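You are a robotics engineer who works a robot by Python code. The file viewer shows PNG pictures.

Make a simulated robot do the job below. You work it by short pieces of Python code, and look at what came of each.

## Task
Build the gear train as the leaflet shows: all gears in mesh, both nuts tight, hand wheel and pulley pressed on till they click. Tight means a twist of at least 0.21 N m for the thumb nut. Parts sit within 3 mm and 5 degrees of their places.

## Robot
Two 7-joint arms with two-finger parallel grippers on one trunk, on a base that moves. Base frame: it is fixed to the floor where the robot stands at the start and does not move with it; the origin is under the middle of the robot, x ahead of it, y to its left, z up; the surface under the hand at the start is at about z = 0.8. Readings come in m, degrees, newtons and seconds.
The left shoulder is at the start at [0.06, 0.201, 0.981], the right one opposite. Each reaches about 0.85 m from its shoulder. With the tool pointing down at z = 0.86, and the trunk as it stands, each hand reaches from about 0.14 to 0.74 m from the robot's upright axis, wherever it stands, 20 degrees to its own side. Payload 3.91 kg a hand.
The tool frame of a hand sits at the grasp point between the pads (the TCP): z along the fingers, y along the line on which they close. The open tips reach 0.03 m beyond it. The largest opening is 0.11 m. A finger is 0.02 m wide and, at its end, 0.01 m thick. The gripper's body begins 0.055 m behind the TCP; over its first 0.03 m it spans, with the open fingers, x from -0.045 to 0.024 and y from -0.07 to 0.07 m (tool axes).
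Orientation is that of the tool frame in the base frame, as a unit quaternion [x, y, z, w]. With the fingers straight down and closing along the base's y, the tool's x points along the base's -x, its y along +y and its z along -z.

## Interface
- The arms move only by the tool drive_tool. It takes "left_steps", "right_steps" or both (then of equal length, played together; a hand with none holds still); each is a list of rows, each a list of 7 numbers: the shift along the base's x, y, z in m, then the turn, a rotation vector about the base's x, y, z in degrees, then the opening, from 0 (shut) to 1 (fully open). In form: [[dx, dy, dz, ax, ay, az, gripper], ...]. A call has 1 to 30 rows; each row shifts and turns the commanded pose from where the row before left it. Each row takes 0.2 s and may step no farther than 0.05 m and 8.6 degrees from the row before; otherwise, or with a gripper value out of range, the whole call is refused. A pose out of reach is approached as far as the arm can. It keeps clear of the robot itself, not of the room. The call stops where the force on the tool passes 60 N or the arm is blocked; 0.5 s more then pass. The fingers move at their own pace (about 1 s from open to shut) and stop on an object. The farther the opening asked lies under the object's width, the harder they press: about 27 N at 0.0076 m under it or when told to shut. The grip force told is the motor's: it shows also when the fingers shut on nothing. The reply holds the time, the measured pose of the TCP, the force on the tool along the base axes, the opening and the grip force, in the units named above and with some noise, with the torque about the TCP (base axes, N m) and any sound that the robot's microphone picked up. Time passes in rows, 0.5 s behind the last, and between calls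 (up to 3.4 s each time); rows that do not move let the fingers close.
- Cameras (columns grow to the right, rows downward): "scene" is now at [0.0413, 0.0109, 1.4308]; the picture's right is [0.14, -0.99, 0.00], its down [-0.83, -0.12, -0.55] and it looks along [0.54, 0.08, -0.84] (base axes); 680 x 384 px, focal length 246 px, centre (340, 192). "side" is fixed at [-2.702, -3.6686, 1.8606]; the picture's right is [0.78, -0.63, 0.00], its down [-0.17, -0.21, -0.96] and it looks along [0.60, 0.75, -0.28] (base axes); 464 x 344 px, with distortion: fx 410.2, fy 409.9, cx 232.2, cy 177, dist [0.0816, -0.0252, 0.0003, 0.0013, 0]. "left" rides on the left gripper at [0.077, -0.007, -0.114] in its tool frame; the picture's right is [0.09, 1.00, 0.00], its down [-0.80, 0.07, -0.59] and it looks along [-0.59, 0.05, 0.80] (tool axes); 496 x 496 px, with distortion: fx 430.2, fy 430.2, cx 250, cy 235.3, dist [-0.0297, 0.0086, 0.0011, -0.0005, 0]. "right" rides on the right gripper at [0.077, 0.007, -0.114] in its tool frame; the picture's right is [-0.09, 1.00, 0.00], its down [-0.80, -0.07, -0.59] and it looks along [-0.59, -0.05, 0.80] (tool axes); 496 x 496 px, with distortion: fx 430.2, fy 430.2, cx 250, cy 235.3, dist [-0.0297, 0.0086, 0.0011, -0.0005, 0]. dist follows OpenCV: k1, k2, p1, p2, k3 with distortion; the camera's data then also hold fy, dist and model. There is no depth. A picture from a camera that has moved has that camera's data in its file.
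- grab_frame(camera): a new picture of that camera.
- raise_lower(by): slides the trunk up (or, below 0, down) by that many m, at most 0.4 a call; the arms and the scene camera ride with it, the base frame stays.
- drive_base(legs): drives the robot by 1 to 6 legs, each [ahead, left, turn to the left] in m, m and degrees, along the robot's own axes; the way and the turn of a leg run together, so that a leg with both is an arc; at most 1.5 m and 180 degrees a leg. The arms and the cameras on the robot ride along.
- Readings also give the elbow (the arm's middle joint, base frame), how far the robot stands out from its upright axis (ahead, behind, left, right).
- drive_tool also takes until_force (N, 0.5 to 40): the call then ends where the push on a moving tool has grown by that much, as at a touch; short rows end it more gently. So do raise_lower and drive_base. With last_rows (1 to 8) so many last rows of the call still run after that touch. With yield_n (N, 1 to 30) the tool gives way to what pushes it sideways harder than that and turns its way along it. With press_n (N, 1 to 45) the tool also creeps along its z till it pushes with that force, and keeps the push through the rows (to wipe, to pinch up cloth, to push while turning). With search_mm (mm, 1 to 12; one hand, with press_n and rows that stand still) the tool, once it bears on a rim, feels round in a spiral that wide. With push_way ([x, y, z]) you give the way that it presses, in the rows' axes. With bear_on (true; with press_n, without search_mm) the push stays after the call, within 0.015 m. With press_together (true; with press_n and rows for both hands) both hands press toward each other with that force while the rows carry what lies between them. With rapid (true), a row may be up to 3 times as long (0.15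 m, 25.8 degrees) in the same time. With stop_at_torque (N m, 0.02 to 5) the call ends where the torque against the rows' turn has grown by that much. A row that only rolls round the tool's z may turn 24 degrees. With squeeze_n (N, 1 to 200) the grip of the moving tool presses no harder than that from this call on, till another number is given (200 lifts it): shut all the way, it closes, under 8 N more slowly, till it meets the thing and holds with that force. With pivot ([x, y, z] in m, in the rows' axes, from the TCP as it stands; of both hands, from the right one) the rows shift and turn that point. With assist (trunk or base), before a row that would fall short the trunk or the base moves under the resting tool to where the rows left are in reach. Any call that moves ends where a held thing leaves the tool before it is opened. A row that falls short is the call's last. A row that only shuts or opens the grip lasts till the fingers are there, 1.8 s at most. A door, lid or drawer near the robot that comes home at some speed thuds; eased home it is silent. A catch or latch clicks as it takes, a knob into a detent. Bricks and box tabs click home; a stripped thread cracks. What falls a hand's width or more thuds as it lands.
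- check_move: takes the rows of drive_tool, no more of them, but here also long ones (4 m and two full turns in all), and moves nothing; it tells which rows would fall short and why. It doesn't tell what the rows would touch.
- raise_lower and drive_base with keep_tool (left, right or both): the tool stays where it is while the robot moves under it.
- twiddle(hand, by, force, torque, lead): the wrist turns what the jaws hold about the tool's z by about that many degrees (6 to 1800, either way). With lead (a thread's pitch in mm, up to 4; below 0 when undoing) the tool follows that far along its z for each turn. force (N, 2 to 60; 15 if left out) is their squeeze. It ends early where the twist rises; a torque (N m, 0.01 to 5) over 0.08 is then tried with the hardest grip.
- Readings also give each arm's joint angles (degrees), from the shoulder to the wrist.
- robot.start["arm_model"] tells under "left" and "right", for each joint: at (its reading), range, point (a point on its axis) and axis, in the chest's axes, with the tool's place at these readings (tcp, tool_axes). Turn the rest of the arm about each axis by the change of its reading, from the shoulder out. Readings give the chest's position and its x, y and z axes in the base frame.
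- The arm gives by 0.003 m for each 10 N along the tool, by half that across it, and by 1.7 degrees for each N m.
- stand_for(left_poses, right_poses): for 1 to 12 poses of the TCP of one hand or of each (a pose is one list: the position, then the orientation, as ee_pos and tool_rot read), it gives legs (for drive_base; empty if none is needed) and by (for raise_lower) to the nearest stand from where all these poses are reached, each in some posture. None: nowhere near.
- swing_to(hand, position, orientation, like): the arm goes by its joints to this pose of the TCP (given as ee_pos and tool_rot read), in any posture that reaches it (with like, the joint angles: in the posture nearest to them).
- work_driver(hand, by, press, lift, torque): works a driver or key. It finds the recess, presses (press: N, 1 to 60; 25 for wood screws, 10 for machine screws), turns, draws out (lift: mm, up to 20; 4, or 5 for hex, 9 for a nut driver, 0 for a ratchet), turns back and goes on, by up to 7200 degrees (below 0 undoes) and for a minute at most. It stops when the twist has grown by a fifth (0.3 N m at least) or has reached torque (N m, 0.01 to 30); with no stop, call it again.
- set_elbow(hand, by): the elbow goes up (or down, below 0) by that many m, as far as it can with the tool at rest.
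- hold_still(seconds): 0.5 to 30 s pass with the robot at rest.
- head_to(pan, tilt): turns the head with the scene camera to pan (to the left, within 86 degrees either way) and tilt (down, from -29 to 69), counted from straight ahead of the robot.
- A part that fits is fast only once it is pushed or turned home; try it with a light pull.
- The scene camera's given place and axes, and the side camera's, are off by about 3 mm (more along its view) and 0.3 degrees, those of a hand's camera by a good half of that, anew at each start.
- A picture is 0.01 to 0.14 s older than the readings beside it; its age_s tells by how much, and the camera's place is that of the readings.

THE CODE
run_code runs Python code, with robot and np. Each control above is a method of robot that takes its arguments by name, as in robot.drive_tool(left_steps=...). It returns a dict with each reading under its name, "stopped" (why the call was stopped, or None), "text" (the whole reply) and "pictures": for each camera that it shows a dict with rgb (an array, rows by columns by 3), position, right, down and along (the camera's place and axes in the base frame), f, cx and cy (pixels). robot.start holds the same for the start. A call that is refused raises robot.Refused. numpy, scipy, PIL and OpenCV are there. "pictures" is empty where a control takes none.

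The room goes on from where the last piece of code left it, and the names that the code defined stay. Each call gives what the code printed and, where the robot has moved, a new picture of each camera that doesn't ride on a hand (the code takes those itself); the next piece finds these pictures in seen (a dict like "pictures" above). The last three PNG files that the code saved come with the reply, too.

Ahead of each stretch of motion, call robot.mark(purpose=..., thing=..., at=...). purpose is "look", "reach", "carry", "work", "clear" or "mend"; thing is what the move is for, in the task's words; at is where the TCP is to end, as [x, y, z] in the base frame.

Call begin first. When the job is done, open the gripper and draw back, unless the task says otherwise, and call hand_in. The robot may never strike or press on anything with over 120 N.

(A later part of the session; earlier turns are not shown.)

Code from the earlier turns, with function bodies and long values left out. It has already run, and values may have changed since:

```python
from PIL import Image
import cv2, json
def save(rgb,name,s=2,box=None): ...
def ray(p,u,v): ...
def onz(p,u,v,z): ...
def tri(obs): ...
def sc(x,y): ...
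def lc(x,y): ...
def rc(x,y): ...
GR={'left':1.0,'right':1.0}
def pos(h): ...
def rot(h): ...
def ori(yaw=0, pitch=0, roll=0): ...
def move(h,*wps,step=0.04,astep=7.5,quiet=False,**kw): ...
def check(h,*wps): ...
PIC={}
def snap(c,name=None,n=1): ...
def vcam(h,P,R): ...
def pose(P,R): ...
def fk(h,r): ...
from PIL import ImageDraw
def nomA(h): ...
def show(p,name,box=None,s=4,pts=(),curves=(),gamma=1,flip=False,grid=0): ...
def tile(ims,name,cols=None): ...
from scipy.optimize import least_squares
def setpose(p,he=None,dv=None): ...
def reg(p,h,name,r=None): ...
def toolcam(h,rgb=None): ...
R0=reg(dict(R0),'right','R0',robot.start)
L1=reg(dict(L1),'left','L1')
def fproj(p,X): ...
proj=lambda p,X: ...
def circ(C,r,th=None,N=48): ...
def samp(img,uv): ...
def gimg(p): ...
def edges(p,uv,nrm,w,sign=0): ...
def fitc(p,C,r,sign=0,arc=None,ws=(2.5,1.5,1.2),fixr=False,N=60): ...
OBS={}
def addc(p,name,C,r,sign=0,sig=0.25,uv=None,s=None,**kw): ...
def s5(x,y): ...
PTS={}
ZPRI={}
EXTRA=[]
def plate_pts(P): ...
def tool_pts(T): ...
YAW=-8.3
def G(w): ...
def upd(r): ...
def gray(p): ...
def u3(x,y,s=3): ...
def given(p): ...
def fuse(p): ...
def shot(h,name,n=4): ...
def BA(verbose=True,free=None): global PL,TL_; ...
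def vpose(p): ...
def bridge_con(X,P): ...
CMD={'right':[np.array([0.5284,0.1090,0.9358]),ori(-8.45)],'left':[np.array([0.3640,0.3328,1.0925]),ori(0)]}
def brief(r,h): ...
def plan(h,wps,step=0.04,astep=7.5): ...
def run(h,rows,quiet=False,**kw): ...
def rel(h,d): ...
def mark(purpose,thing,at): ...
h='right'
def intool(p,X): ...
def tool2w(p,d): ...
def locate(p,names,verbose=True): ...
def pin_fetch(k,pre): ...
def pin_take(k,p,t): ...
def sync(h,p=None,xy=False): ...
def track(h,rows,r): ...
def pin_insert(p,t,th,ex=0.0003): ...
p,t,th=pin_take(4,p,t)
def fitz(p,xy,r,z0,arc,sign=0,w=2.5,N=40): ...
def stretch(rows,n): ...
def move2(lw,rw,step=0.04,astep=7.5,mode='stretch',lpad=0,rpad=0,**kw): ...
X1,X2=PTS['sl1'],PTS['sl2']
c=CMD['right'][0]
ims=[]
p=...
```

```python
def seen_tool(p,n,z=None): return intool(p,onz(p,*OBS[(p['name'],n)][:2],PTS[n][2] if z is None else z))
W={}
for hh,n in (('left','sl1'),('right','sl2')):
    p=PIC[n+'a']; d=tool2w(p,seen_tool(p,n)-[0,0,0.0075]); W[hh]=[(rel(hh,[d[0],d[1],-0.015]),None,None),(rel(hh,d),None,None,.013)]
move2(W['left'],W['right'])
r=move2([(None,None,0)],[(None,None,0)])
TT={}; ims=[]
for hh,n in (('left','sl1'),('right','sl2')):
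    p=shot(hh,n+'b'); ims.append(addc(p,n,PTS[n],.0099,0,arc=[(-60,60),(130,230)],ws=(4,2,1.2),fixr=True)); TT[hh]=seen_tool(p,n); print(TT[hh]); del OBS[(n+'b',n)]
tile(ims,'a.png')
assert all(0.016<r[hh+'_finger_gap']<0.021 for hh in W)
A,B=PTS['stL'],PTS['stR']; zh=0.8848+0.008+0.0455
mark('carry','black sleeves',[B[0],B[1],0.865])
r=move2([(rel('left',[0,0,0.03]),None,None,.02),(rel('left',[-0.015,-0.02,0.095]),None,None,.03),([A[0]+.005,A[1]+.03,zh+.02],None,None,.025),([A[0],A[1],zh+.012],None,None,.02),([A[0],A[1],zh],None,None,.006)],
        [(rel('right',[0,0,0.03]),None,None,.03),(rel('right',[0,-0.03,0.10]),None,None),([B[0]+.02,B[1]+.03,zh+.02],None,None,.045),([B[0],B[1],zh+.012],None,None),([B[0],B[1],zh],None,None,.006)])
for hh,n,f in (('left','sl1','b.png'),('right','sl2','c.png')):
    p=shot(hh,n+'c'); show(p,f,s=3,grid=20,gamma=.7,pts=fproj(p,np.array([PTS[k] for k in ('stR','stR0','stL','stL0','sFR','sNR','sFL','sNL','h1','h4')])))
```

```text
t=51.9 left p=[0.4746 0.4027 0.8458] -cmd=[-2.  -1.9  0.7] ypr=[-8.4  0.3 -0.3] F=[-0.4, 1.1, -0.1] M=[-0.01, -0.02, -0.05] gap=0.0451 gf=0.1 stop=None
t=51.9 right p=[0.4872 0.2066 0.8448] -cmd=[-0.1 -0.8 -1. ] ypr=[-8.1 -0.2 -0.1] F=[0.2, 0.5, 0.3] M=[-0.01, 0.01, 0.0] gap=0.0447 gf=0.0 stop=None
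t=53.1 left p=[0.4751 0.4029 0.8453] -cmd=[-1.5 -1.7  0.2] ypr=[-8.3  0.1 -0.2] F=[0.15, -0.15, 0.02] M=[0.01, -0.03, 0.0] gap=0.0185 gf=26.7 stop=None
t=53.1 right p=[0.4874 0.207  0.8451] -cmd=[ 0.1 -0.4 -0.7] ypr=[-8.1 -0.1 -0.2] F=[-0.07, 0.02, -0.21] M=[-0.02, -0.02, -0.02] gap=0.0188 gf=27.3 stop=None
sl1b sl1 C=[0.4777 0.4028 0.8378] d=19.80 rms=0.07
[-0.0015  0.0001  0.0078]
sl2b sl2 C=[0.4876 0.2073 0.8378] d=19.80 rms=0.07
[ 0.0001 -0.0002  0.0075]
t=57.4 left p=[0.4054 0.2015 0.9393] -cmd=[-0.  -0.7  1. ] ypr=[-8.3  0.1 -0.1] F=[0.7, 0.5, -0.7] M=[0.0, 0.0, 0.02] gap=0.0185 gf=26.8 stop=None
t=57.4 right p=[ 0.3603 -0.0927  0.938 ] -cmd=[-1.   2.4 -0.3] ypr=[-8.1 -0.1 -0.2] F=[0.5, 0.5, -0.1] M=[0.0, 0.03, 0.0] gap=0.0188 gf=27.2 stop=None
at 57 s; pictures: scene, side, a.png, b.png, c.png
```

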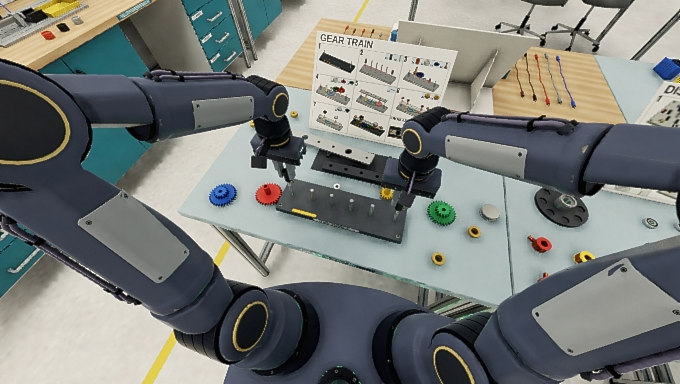

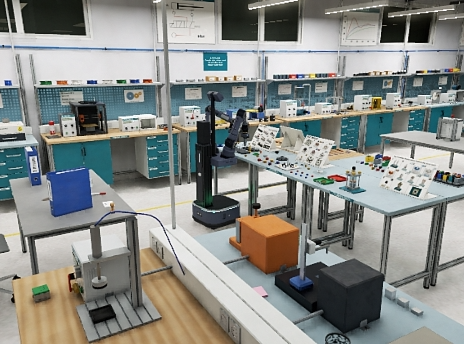

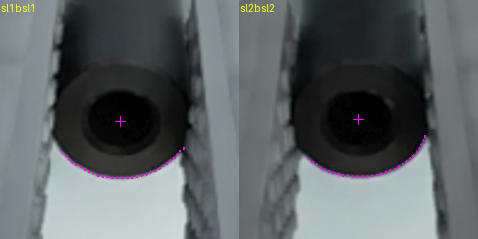

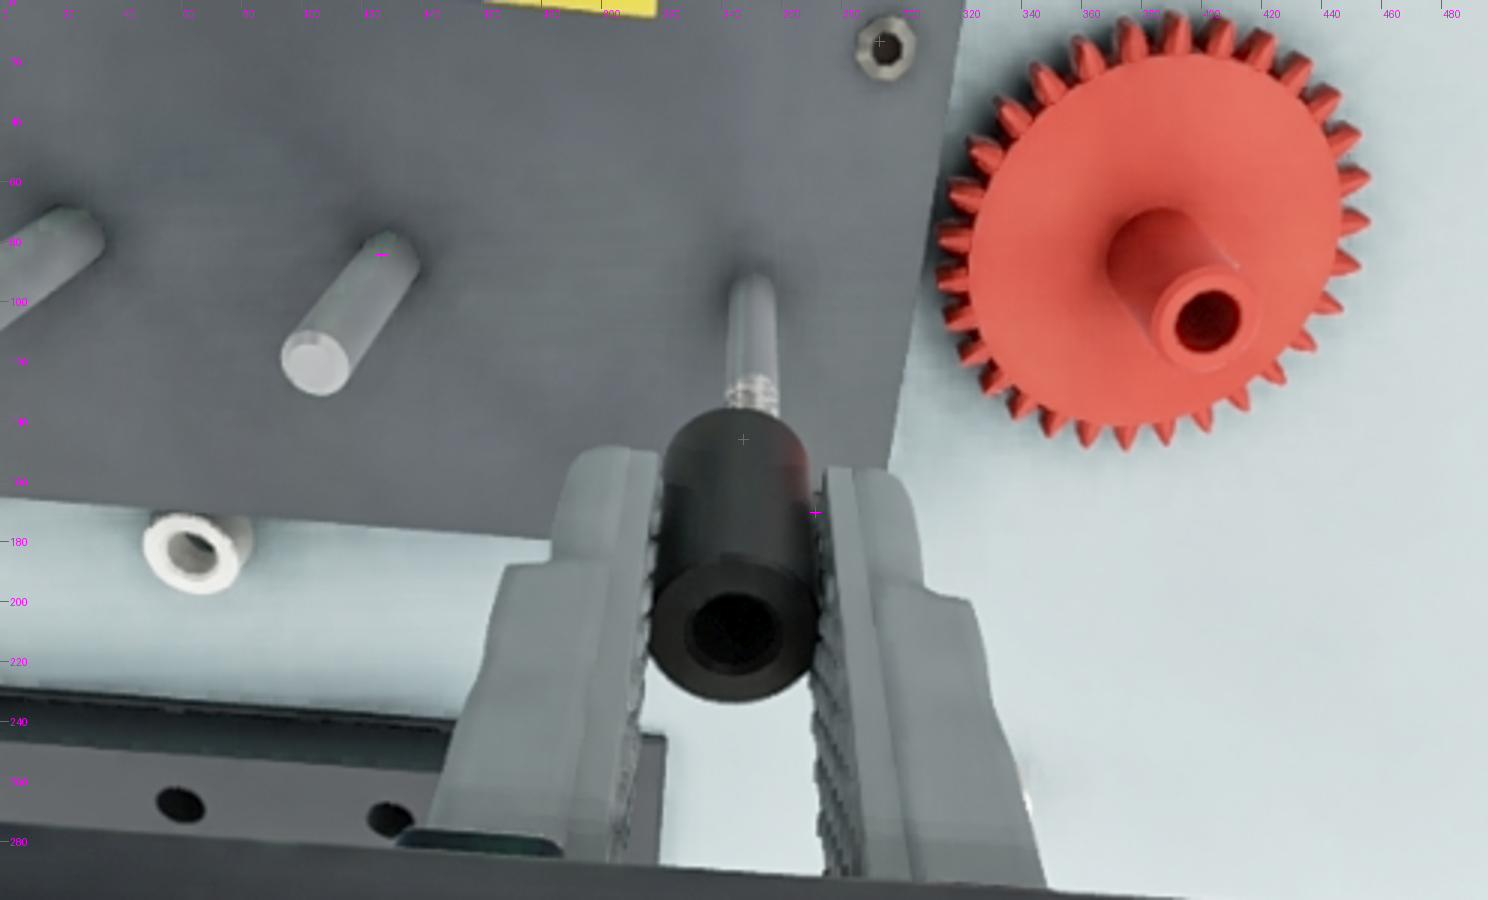

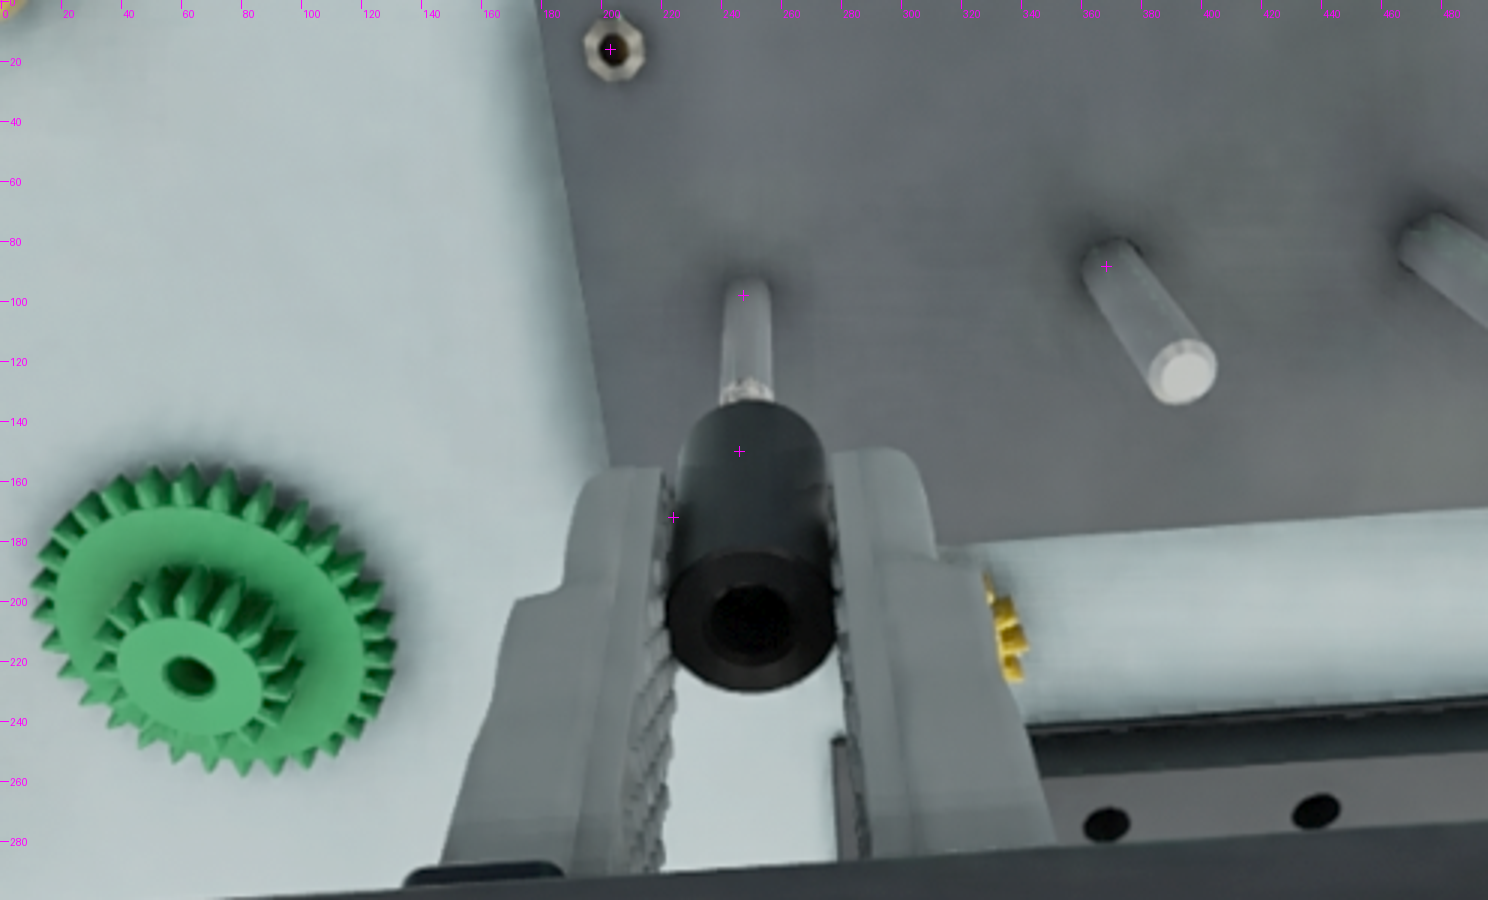

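```python
for k in range(1,5): PTS[f'q{k}']=np.array([*PTS[f'h{k}'][:2],0.869]); ZPRI[f'q{k}']=(0.869,.002)
def pin_con(X,P):
    o=[]
    for k in range(1,5):
        if f'q{k}' in X: o+=list((X[f'q{k}'][:2]-X[f'h{k}'][:2])/.0004)+[(X[f'q{k}'][2]-P['z']-0.050)/.0005]
    return o
EXTRA[:]=[bridge_con,pin_con]
ims=[]; p=PIC['sl1c']
ims+=[addc(p,'sNL',PTS['sNL'],.0023,1,uv=u3(886,48)),addc(p,'q1',0.869,.0035,-1,uv=u3(314,367),ws=(1.2,1,1)),addc(p,'red',PTS['red'],.0052,1,uv=u3(1208,320)),addc(p,'w2',PTS['w2'],.0052,1,uv=u3(192,551))]
p=PIC['sl2c']
ims+=[addc(p,'sNR',PTS['sNR'],.0023,1,uv=u3(615,49)),addc(p,'q4',0.869,.0035,-1,uv=u3(1185,376),ws=(1.2,1,1)),addc(p,'green',PTS['green'],.0052,1,uv=u3(189,676))]
tile(ims,'a.png',4)
BA(free=['q1','q3','q4','w2','red','green','blue','sl1c','sl2c'])
def colcentre(p,v,u0,hw):
    g=gimg(p)[int(v)-2:int(v)+3].mean(0); u=np.arange(u0-hw-4,u0+hw+4,.1); c=np.stack([np.interp(u,np.arange(496),g[:,k]) for k in range(3)],1); d=np.linalg.norm(c[12:]-c[:-12],axis=1); uu=u[6:-6]; m=len(d)//2
    a=uu[:m-30][d[:m-30].argmax()]; b=uu[m+30:][d[m+30:].argmax()]; return (a+b)/2,b-a
for hh,n,s in (('left','sl1c','stL'),('right','sl2c','stR')):
    p=PIC[n]; print(hh,'stud in tool',intool(p,PTS[s]),'sleeve',TT[hh],'true-cmd',vpose(p)[0]-p['cmd'])
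    uv=proj(p,PTS[s]-[0,0,.028]); print(uv,colcentre(p,round(uv[1]),uv[0],9))
    q=toolcam(hh,p['rgb']); z=TT[hh][2]+.0378; print('bottom',fitc(q,[*TT[hh][:2],z],.0099,0,arc=[(-70,-30),(30,70)],fixr=True)[:3])
```

```text
sl1c sNL C=[0.3666 0.2274 0.8215] d=4.85 rms=0.09
sl1c q1 C=[0.397 0.138 0.869] d=6.50 rms=0.06
sl1c red C=[0.4057 0.278  0.8467] d=10.40 rms=0.10
sl1c w2 C=[0.4591 0.0792 0.8104] d=10.46 rms=0.15
sl2c sNR C=[ 0.3162 -0.1061  0.8215] d=4.72 rms=0.07
sl2c q4 C=[ 0.3714 -0.0294  0.869 ] d=7.02 rms=0.06
sl2c green C=[ 0.4121 -0.23    0.8261] d=10.21 rms=0.14
cost 25.3 n 367
left [0.71 1.86 0.31] [-0.05  0.02 -0.13] sd [0.45 0.18 0.69] [0.06 0.09 0.06]
right [ 0.95 -0.23 -0.41] [ 0.01  0.03 -0.  ] sd [0.44 0.2  0.69] [0.05 0.08 0.06]
scene [-1.   -2.32 -3.96] [-0.11  0.23 -0.18] sd [1.78 2.1  1.87] [0.15 0.17 0.11]
plate {'x': (0.3834, 0.0005), 'y': (0.0537, 0.0002), 'yaw': (-0.1478, 0.001), 'z': (0.8193, 0.0007), 'pitch': (0.0563, 0.0001), 'sa': (0.1681, 0.0002), 'sb': (0.043, 0.0001), 'sz': (0.0026, 0.0002), 'st': (0.1502, 0.0002), 'sth': (0.0657, 0.0003)}
tool {'w': 0.0096, 'z': 0.0288, 'g': 0.0554, 'sx': 0.0231, 'sy': 0.0252, 'sz': -0.0643}
  green [ 0.4122 -0.2305  0.8256] [0.9 1.  1.7]
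  w2 [0.458  0.0782 0.8103] [0.6 0.3 0.9]
  blue [0.3822 0.412  0.8256] [0.7 0.6 1.7]
  red [0.4046 0.2768 0.847 ] [0.6 0.4 1.1]
  q3 [0.3791 0.0261 0.8692] [0.5 0.3 0.8]
  q1 [0.3958 0.1371 0.8693] [0.5 0.3 0.8]
  q4 [ 0.371  -0.0297  0.8693] [0.5 0.4 0.8]
  dv sl1c [-0.8 -1.  -0.3] [-0.02  0.02 -0.01]
  dv sl2c [-0.1 -0.2 -0.1] [-0.01  0.    0.02]
left stud in tool [-0.0005  0.0021  0.0541] sleeve [-0.0015  0.0001  0.0078] true-cmd [-0.0005 -0.0018  0.0008]
[250.2334 123.6162] (np.float64(250.03344936263915), np.float64(17.199999999998994))
bottom (array([-0.0008, -0.    ,  0.0456]), np.float64(0.0099), 0.06983752449535464)
right stud in tool [-0.0008 -0.0014  0.053 ] sleeve [ 0.0001 -0.0002  0.0075] true-cmd [-0.0006  0.0019 -0.0003]
[247.7381 124.9199] (np.float64(248.0881318575968), np.float64(17.099999999999028))
bottom (array([ 0.    , -0.0003,  0.0453]), np.float64(0.0099), 0.2702651546000561)
at 57 s; pictures: a.png
```

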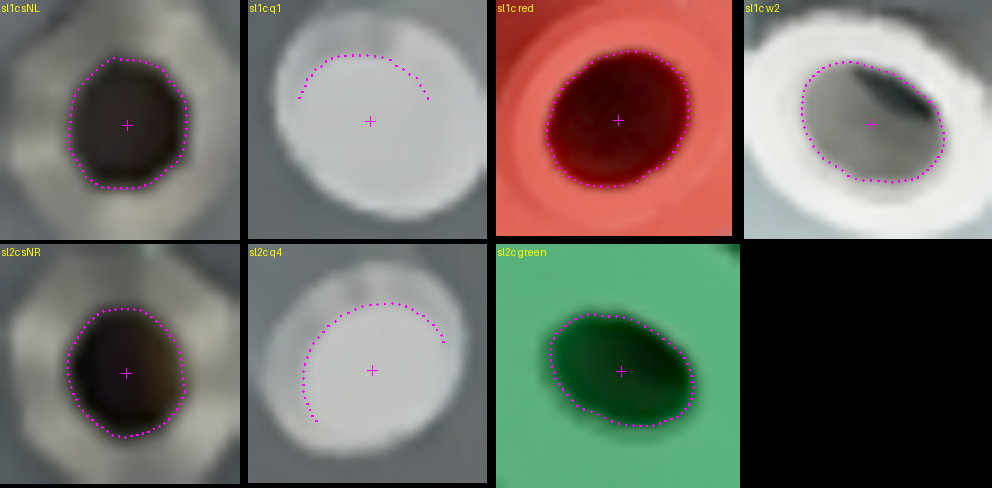

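```python
W={}
for hh,n,c,gap in (('left','sl1c',(0.0005,0.0021),0.0085),('right','sl2c',(-0.0008,-0.0011),0.0077)):
    d=tool2w(PIC[n],[*c,0]); W[hh]=[(rel(hh,d+[0,0,-(gap-.003)]),None,None,.0029),(rel(hh,d+[0,0,-gap-.006]),None,None,.0031),(rel(hh,d+[0,0,-gap-.0607]),None,None,.0051),(rel(hh,d+[0,0,-gap-.0707]),None,None,.0026)]
r=move2(W['left'],W['right'],until_force=7)
tile([show(shot(hh,n),None,(150,80,350,290),4,grid=10,gamma=.7) for hh,n in (('left','sl1d'),('right','sl2d'))],'a.png')
```

```text
t=62.1 left p=[0.4025 0.2031 0.8645] -cmd=[-2.7 -1.2  0. ] ypr=[-8.3  0.1 -0.2] F=[-0.1, -0.6, -1.2] M=[-0.03, -0.02, 0.0] gap=0.0185 gf=26.5 stop=stopped in row 21 (left hand): the force on the tool changed by as much as was asked; the commanded pose now lies on the row's line, as far along as the tool got
   > stopped in row 21 (left hand): the force on the tool changed by as much as was asked; the commanded pose now lies on the row's line, as far along as the tool got
t=62.1 right p=[ 0.3608 -0.0949  0.8659] -cmd=[-1.1  1.4  0. ] ypr=[-8.4 -0.  -0.1] F=[0.4, 0.7, 2.1] M=[0.03, -0.01, -0.03] gap=0.0188 gf=27.2 stop=stopped in row 21 (left hand): the force on the tool changed by as much as was asked; the commanded pose now lies on the row's line, as far along as the tool got
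   > stopped in row 21 (left hand): the force on the tool changed by as much as was asked; the commanded pose now lies on the row's line, as far along as the tool got
at 62 s; pictures: scene, side, a.png
```

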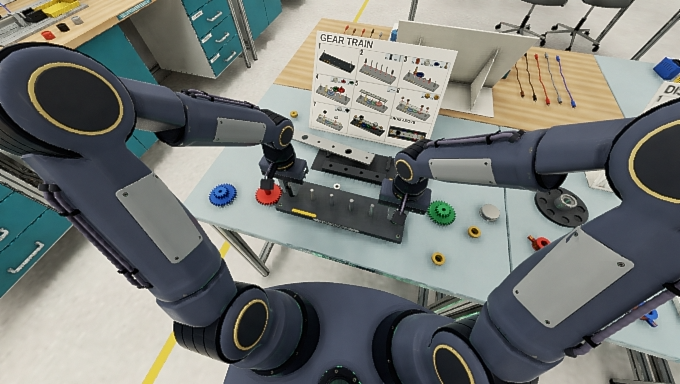

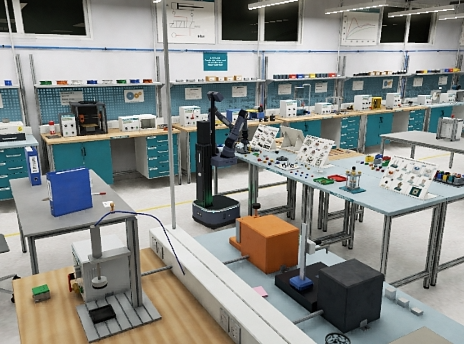

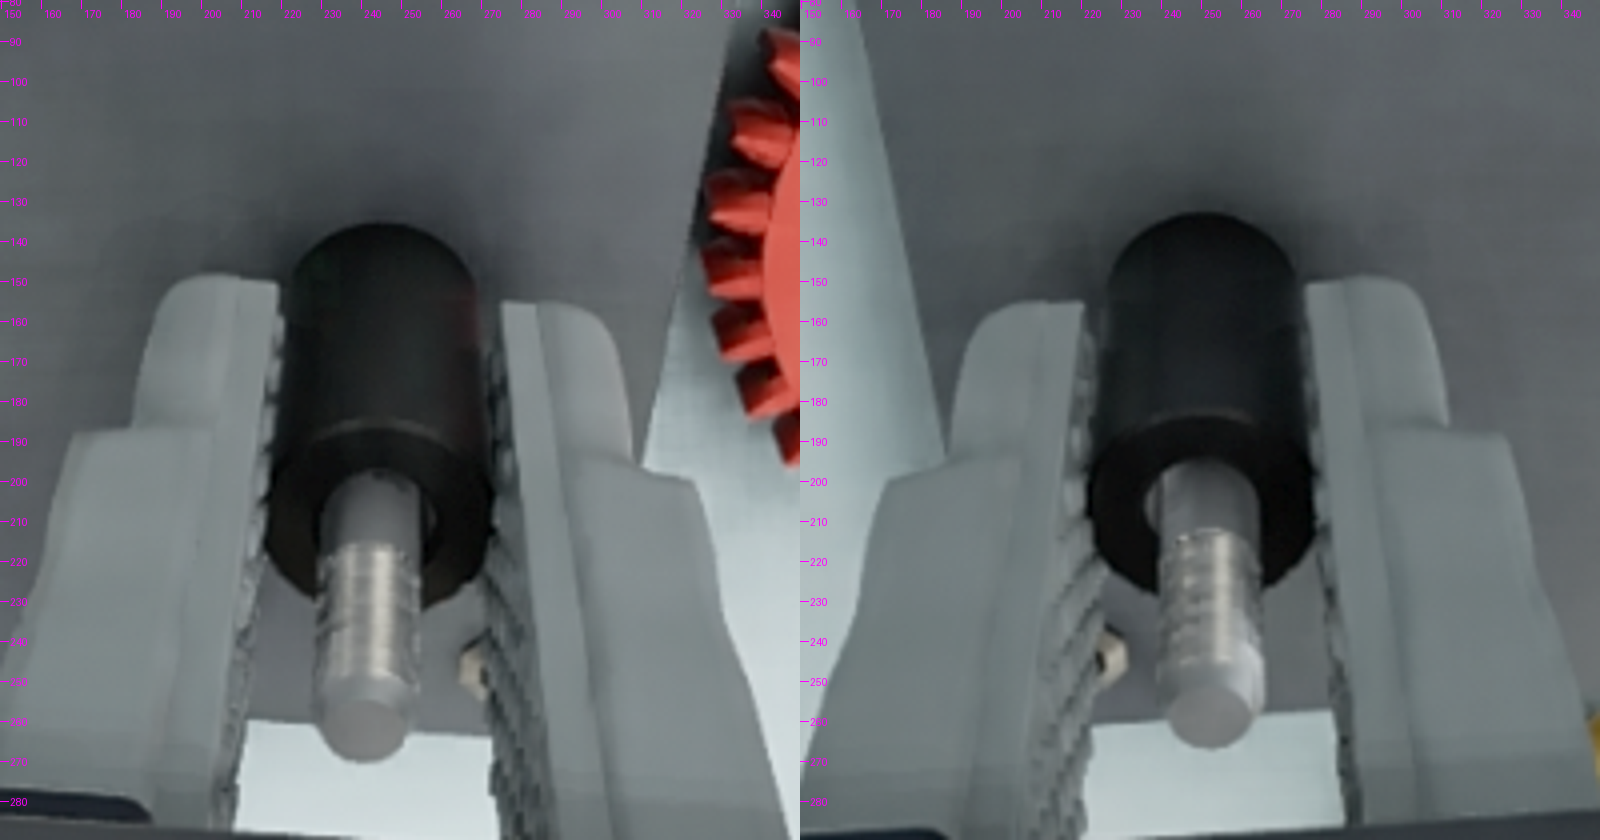

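```python
def ortho(p,C,half,z=None,s=8000,gamma=.8,name=None,marks=()):
    z=C[2] if z is None else z; n=int(2*half*s); a=(np.arange(n)-n/2+.5)/s
    Y,X=np.meshgrid(C[1]-a,C[0]-a); uv=fproj(p,np.stack([X.ravel(),Y.ravel(),np.full(X.size,z)],1)).reshape(n,n,2).astype(np.float32)
    im=cv2.remap(np.asarray(p['rgb']),uv[...,0],uv[...,1],cv2.INTER_CUBIC); im=Image.fromarray((255*(im/255.)**gamma).astype(np.uint8)); d=ImageDraw.Draw(im)
    T=lambda q:(n/2-.5-(q[1]-C[1])*s,n/2-.5-(q[0]-C[0])*s)
    for q in [C,*marks]:
        x,y=T(q); d.line([(x-4,y),(x+4,y)],fill=(255,0,255)); d.line([(x,y-4),(x,y+4)],fill=(255,0,255))
    if name: im.save(name)
    return im
def polar(p,C,r0,r1,N=720,s=8000):
    th=np.linspace(0,2*np.pi,N,endpoint=False); rs=np.arange(r0,r1,1/s)
    uv=np.stack([fproj(p,circ(C,r,th)) for r in rs]); return th,rs,samp(np.asarray(p['rgb'],float),uv)
def teeth(p,C,r,N=None,arc=None,w=.0006):
    th,rs,I=polar(p,C,r-w,r+w); g=I.mean(0)
    if arc is not None: m=((np.degrees(th)-arc[0])%360)<(arc[1]-arc[0]); th,g=th[m],g[m]
    g=g-g.mean(0)
    if N is None:
        sp=[np.linalg.norm(np.exp(-1j*n*th)@g) for n in range(8,45)]; return 8+int(np.argmax(sp))
    return th,g
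for v,n,z in (('sl1c','red',0.8103),('sl2c','green',0.8103),('L1','blue',.8103),('R0','green',.8103)):
    print(n,teeth(PIC[v],[*PTS[n][:2],z],0.038), teeth(PIC[v],PTS[n],0.019))
print(teeth(R0,[*PTS['yel'][:2],.8103],0.019))
tile([ortho(PIC['sl1c'],PTS['red'],.045,.8103),ortho(PIC['sl2c'],PTS['green'],.045,.8103),ortho(L1,PTS['blue'],.045,.8256),ortho(R0,PTS['yel'],.045,.8103)],'a.png',2)
```

```text
red 29 16
green 29 15
blue 29 15
green 29 15
15
at 62 s; pictures: a.png
```

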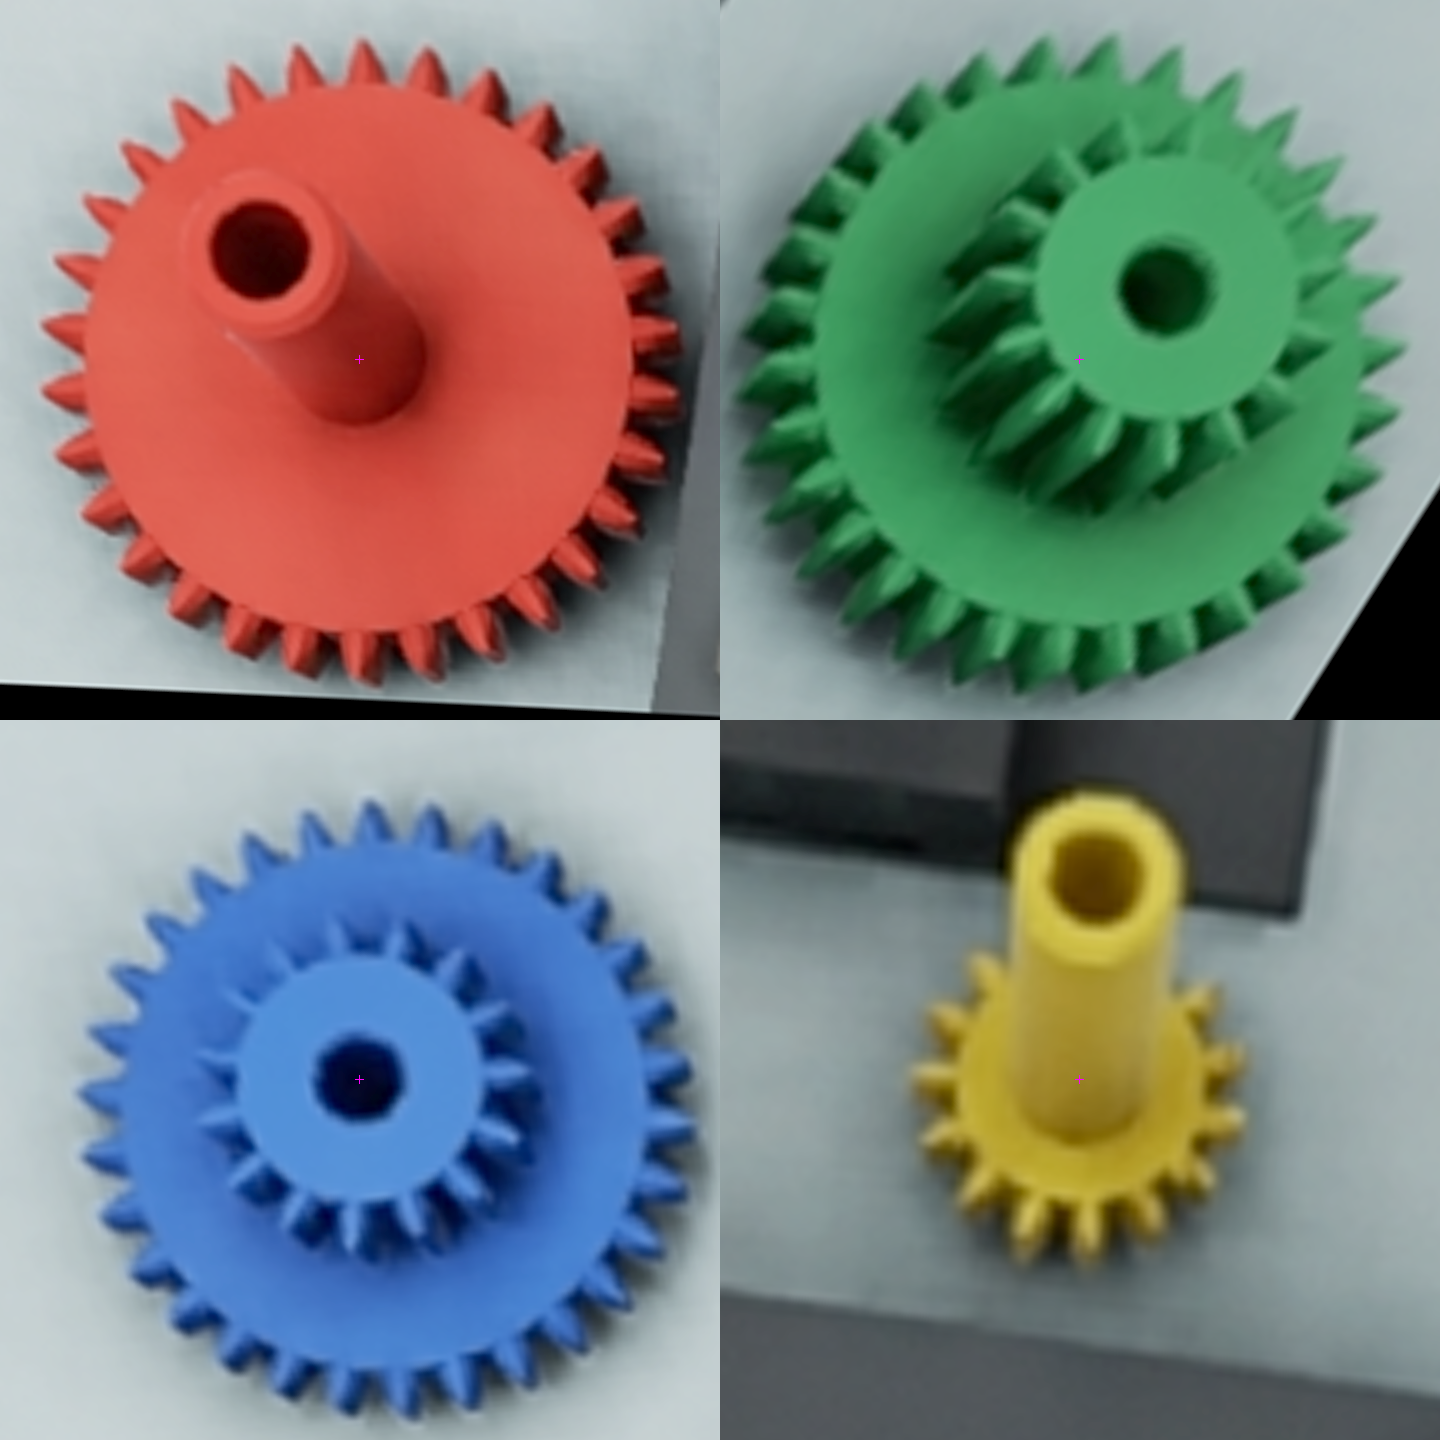

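```python
def phase(p,C,r,N,arcs=None,w=.0005,half=45):
    """angle (deg, mod 360/N) of a tooth's top ridge: brightness on the sector facing the camera"""
    th,rs,I=polar(p,C,r-w,r+w); g=I.mean(0); v=p['position']-np.array(C); a0=np.degrees(np.arctan2(v[1],v[0]))
    if arcs is None: arcs=[(a0,half,'bright')]
    out=[]
    for a,hw,mode in arcs:
        dd=(np.degrees(th)-a+180)%360-180; wt=np.cos(np.clip(dd/hw,-1,1)*np.pi/2)**2
        s=g.max(1) if mode=='bright' else g.max(1)-g.min(1)
        s=s-(s*wt).sum()/wt.sum(); c=(wt*s*np.exp(1j*N*th)).sum(); out.append((np.degrees(np.angle(c))/N)%(360/N))
    return out
def tmarks(C,r,N,ph): return list(circ(C,r,np.radians(ph+np.arange(N)*360/N)))
phb=phase(L1,PTS['blue'],.0175,15,[(a,60,'bright') for a in (0,90,180,270)]); print(phb)
pb=np.degrees(np.angle(np.exp(1j*15*np.radians(phb)).sum()))/15
yb=min([pb-90+12*k for k in range(-15,16)],key=lambda y:abs(y+14)); print(pb,yb)
CMD['left'][0]+=[-0.001,-0.0012,0]; CMD['right'][0]+=[-0.0005,0.0012,0]
mark('clear','black sleeves',rel('right',[0,0,0.06]))
move2([(None,None,G(.036))],[(None,None,G(.036))])
B,Y=PTS['blue'],PTS['yel']; cl,cr=CMD['left'][0],CMD['right'][0]
mark('reach','yellow pinion and blue gear',[Y[0],Y[1],0.875])
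r=move2([([cl[0],cl[1],0.915],None,None,.025),([cl[0],cl[1]+.03,0.93],None,None),([B[0],B[1]-.03,0.91],ori(yb),G(.062)),([B[0],B[1],0.89],None,None),([B[0],B[1],0.878],None,None,.01)],
        [([cr[0],cr[1],0.915],None,None,.025),([cr[0]+.025,cr[1]+.005,0.935],None,None),([Y[0]-.015,Y[1],0.935],ori(YAW),G(.04)),([Y[0],Y[1],0.925],None,None),([Y[0],Y[1],0.915],None,None,.01)])
ims=[]
for hh,n in (('left','blue'),('right','yel')):
    p=shot(hh,n+'a'); ims.append(addc(p,n,PTS[n],.0053,1,ws=(5,2,1.2))); print(seen_tool(p,n))
tile(ims,'a.png'); show(PIC['bluea'],'b.png',s=3,grid=20); show(PIC['yela'],'c.png',s=3,grid=20)
```

```text
[np.float64(9.877500854926524), np.float64(7.695279298070277), np.float64(9.21211835346892), np.float64(9.075801278175167)]
8.968860672500377 -9.03113932749963
t=63.1 left p=[0.4021 0.2033 0.8642] -cmd=[-2.1  0.2 -0.3] ypr=[-8.3  0.2 -0.2] F=[0.03, -0.17, -0.07] M=[-0.01, 0.02, -0.03] gap=0.0355 gf=0.0 stop=None
t=63.1 right p=[ 0.3604 -0.0953  0.866 ] -cmd=[-1.  -0.2  0.1] ypr=[-8.4  0.1 -0.1] F=[0.31, 0.1, 0.74] M=[0.03, 0.02, -0.02] gap=0.0358 gf=0.1 stop=None
t=65.8 left p=[0.3825 0.4122 0.8787] -cmd=[0.3 0.2 0.7] ypr=[-8.8 -0.1  0. ] F=[-0.7, -0.1, 0.0] M=[-0.01, -0.02, 0.0] gap=0.0616 gf=0.1 stop=None
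t=65.8 right p=[ 0.4556 -0.0737  0.9147] -cmd=[ 0.3 -0.3 -0.3] ypr=[-8.3 -0.  -0.1] F=[0.7, 0.0, -0.6] M=[0.01, 0.01, 0.03] gap=0.0398 gf=0.0 stop=None
bluea blue C=[0.3824 0.4125 0.8256] d=10.36 rms=0.09
[0.0007 0.0004 0.0538]
yela yel C=[ 0.4558 -0.0737  0.8706] d=10.59 rms=0.20
[-0.0007  0.0001  0.0442]
at 66 s; pictures: scene, side, a.png, b.png, c.png
```

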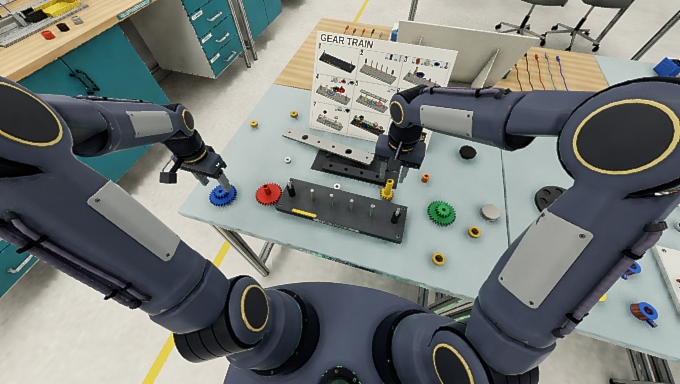

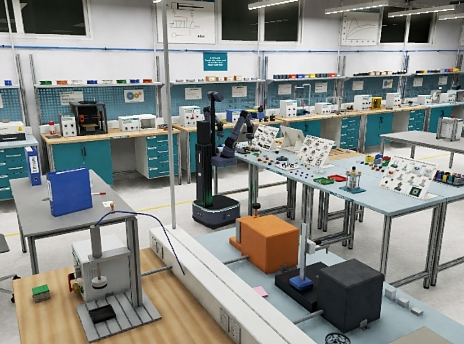

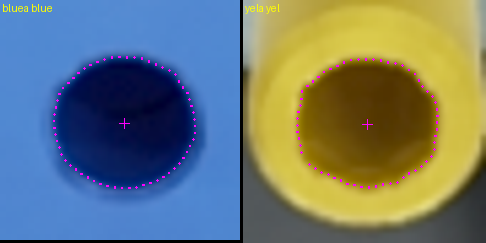

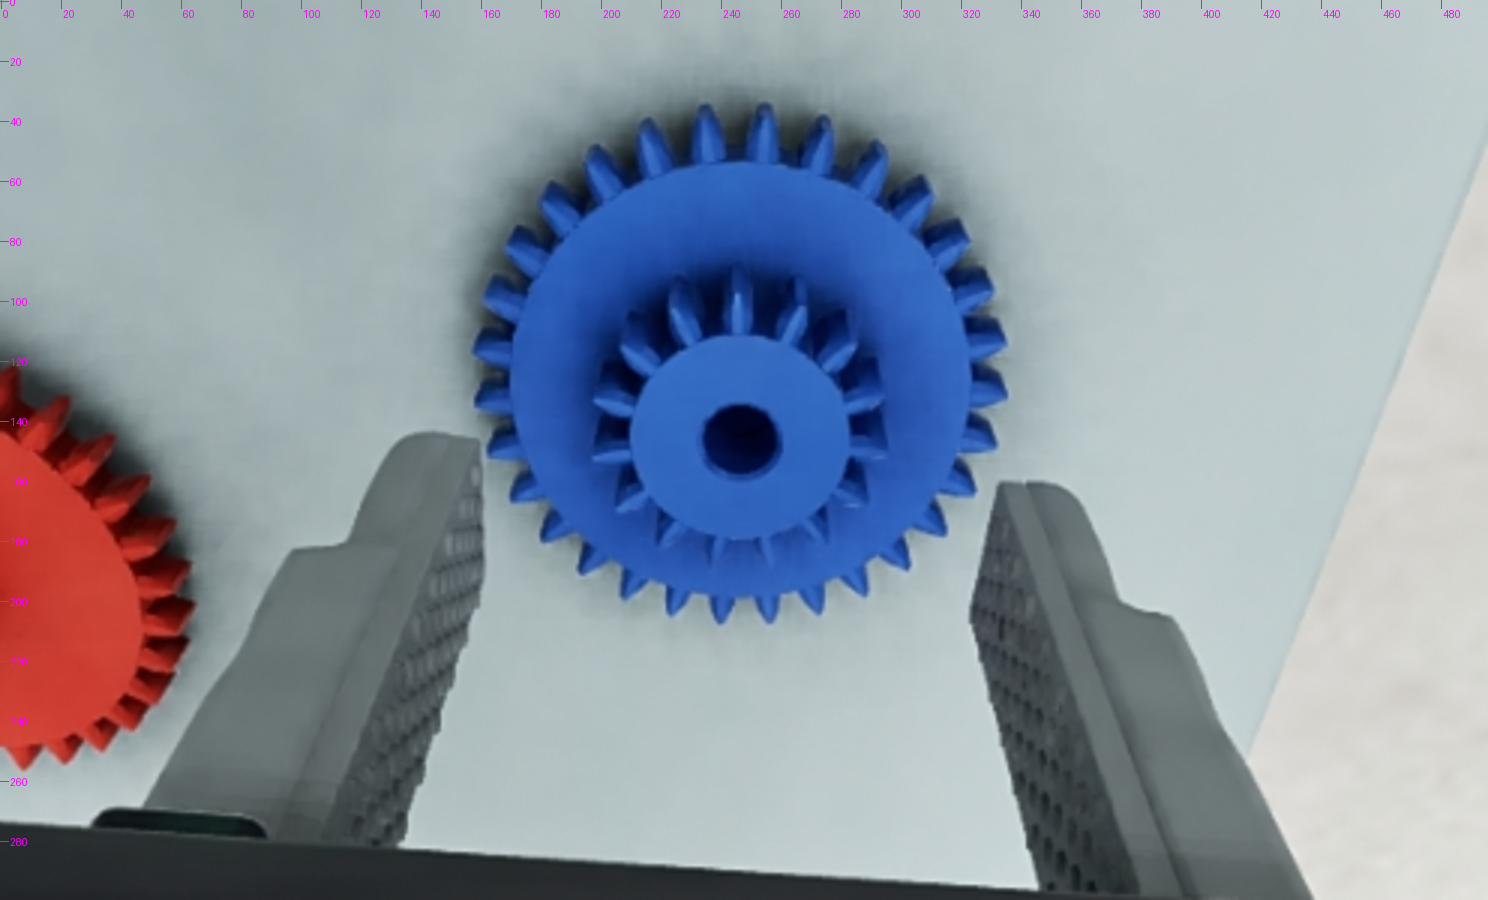

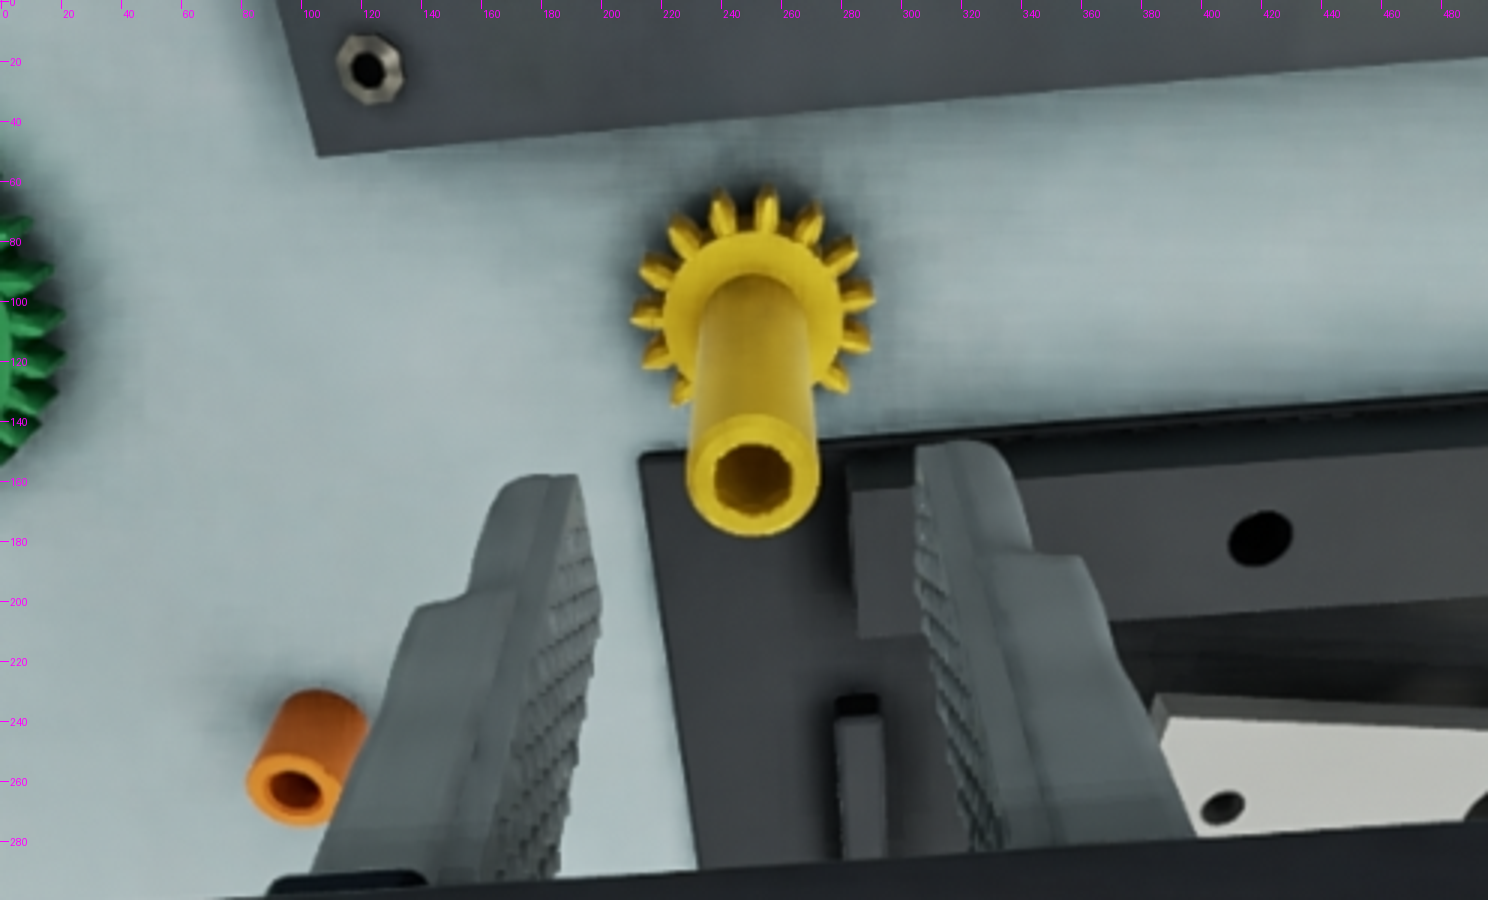

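```python
ims=[addc(PIC['yela'],'sFR',PTS['sFR'],.0023,1),addc(PIC['yela'],'orange',PTS['orange'],.0053,1,uv=u3(295,790)),addc(PIC['yela'],'b6',PTS['b6'],.0042,1,uv=u3(1223,808))]
BA(free=['yel','blue','orange','green','bluea','yela'])
def fitzr(p,xy,r,z0,arcs,sign=0,ws=(3,1.5,1.2)):
    th=np.concatenate([np.radians(np.linspace(a,b,60)) for a,b in arcs]); x=np.array([z0,r])
    for ww in ws:
        uv=fproj(p,circ([*xy,x[0]],x[1],th)); t=fproj(p,circ([*xy,x[0]],x[1],th+.01))-uv; n=np.stack([t[:,1],-t[:,0]],1); n/=np.linalg.norm(n,axis=1)[:,None]; n*=np.sign(((uv-proj(p,[*xy,x[0]]))*n).sum(1))[:,None]
        E,m=edges(p,uv,n,ww,sign); wt=np.minimum(m/(np.percentile(m,70)+1e-6),1)**2
        x=least_squares(lambda y:wt*((fproj(p,circ([*xy,y[0]],y[1],th))-E)*n).sum(1),x,loss='cauchy',f_scale=.3,x_scale=1e-3).x
    return x
p=PIC['bluea']; print('blue big top',fitzr(p,PTS['blue'][:2],.034,.811,[(0,360)]),'small top',fitzr(p,PTS['blue'][:2],.016,.8256,[(0,360)]))
p=PIC['yela']; print('yellow hub top',fitzr(p,PTS['yel'][:2],.016,.811,[(60,290)]),'shaft',fitzr(p,PTS['yel'][:2],.009,.869,[(-110,100)]))
print('red top',fitzr(PIC['sl1c'],PTS['red'][:2],.034,.811,[(0,360)]),'green',fitzr(PIC['sl2c'],PTS['green'][:2],.034,.811,[(90,300)]),fitzr(PIC['sl2c'],PTS['green'][:2],.016,.825,[(0,360)]))
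p=PIC['bluea']; print(phase(p,PTS['blue'],.0175,15,[(a,60,'bright') for a in (0,90,180,270)]),phase(p,[*PTS['blue'][:2],.810],.036,29,[(a,40,'bright') for a in (90,180,270)]))
tile([ortho(p,PTS['blue'],.045,marks=tmarks(PTS['blue'],.0185,15,pb)),ortho(p,PTS['blue'],.045,.810)],'a.png')
```

```text
yela sFR C=[ 0.4014 -0.1193  0.8218] d=4.67 rms=0.07
yela orange C=[ 0.5233 -0.186   0.8274] d=10.06 rms=0.12
yela b6 C=[ 0.5674 -0.0022  0.8317] d=8.35 rms=0.21
cost 26.3 n 389
left [0.73 1.85 0.31] [-0.05  0.02 -0.13] sd [0.45 0.18 0.69] [0.06 0.08 0.06]
right [ 0.97 -0.22 -0.41] [ 0.02  0.02 -0.  ] sd [0.44 0.19 0.68] [0.05 0.08 0.06]
scene [-0.86 -2.61 -3.75] [-0.08  0.25 -0.19] sd [1.77 2.07 1.84] [0.15 0.17 0.1 ]
plate {'x': (0.3834, 0.0005), 'y': (0.0537, 0.0002), 'yaw': (-0.1478, 0.0009), 'z': (0.8192, 0.0007), 'pitch': (0.0563, 0.0001), 'sa': (0.1681, 0.0002), 'sb': (0.0431, 0.0001), 'sz': (0.0026, 0.0002), 'st': (0.1502, 0.0002), 'sth': (0.0657, 0.0003)}
tool {'w': 0.0096, 'z': 0.0288, 'g': 0.0554, 'sx': 0.0231, 'sy': 0.0252, 'sz': -0.0643}
  green [ 0.4124 -0.2308  0.8253] [0.8 0.8 1.4]
  yel [ 0.4556 -0.0735  0.8704] [1.5 0.4 3.1]
  orange [ 0.5265 -0.1889  0.8224] [1.2 0.9 1.7]
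  blue [0.3823 0.4122 0.8253] [0.7 0.4 1.4]
  dv bluea [-0.1 -0.2 -0. ] [-0.  0.  0.]
  dv yela [-0.1  0.2 -0.3] [ 0.   -0.   -0.01]
blue big top [0.812  0.0342] small top [0.8261 0.0155]
yellow hub top [0.8102 0.0157] shaft [0.8695 0.0092]
red top [0.8109 0.0343] green [0.8117 0.0342] [0.8257 0.0155]
[np.float64(11.062385940489955), np.float64(9.088480545460632), np.float64(8.319246010655618), np.float64(9.53982389002764)] [np.float64(11.37666282158591), np.float64(9.104960370204095), np.float64(7.46792417304752)]
at 66 s; pictures: a.png
```

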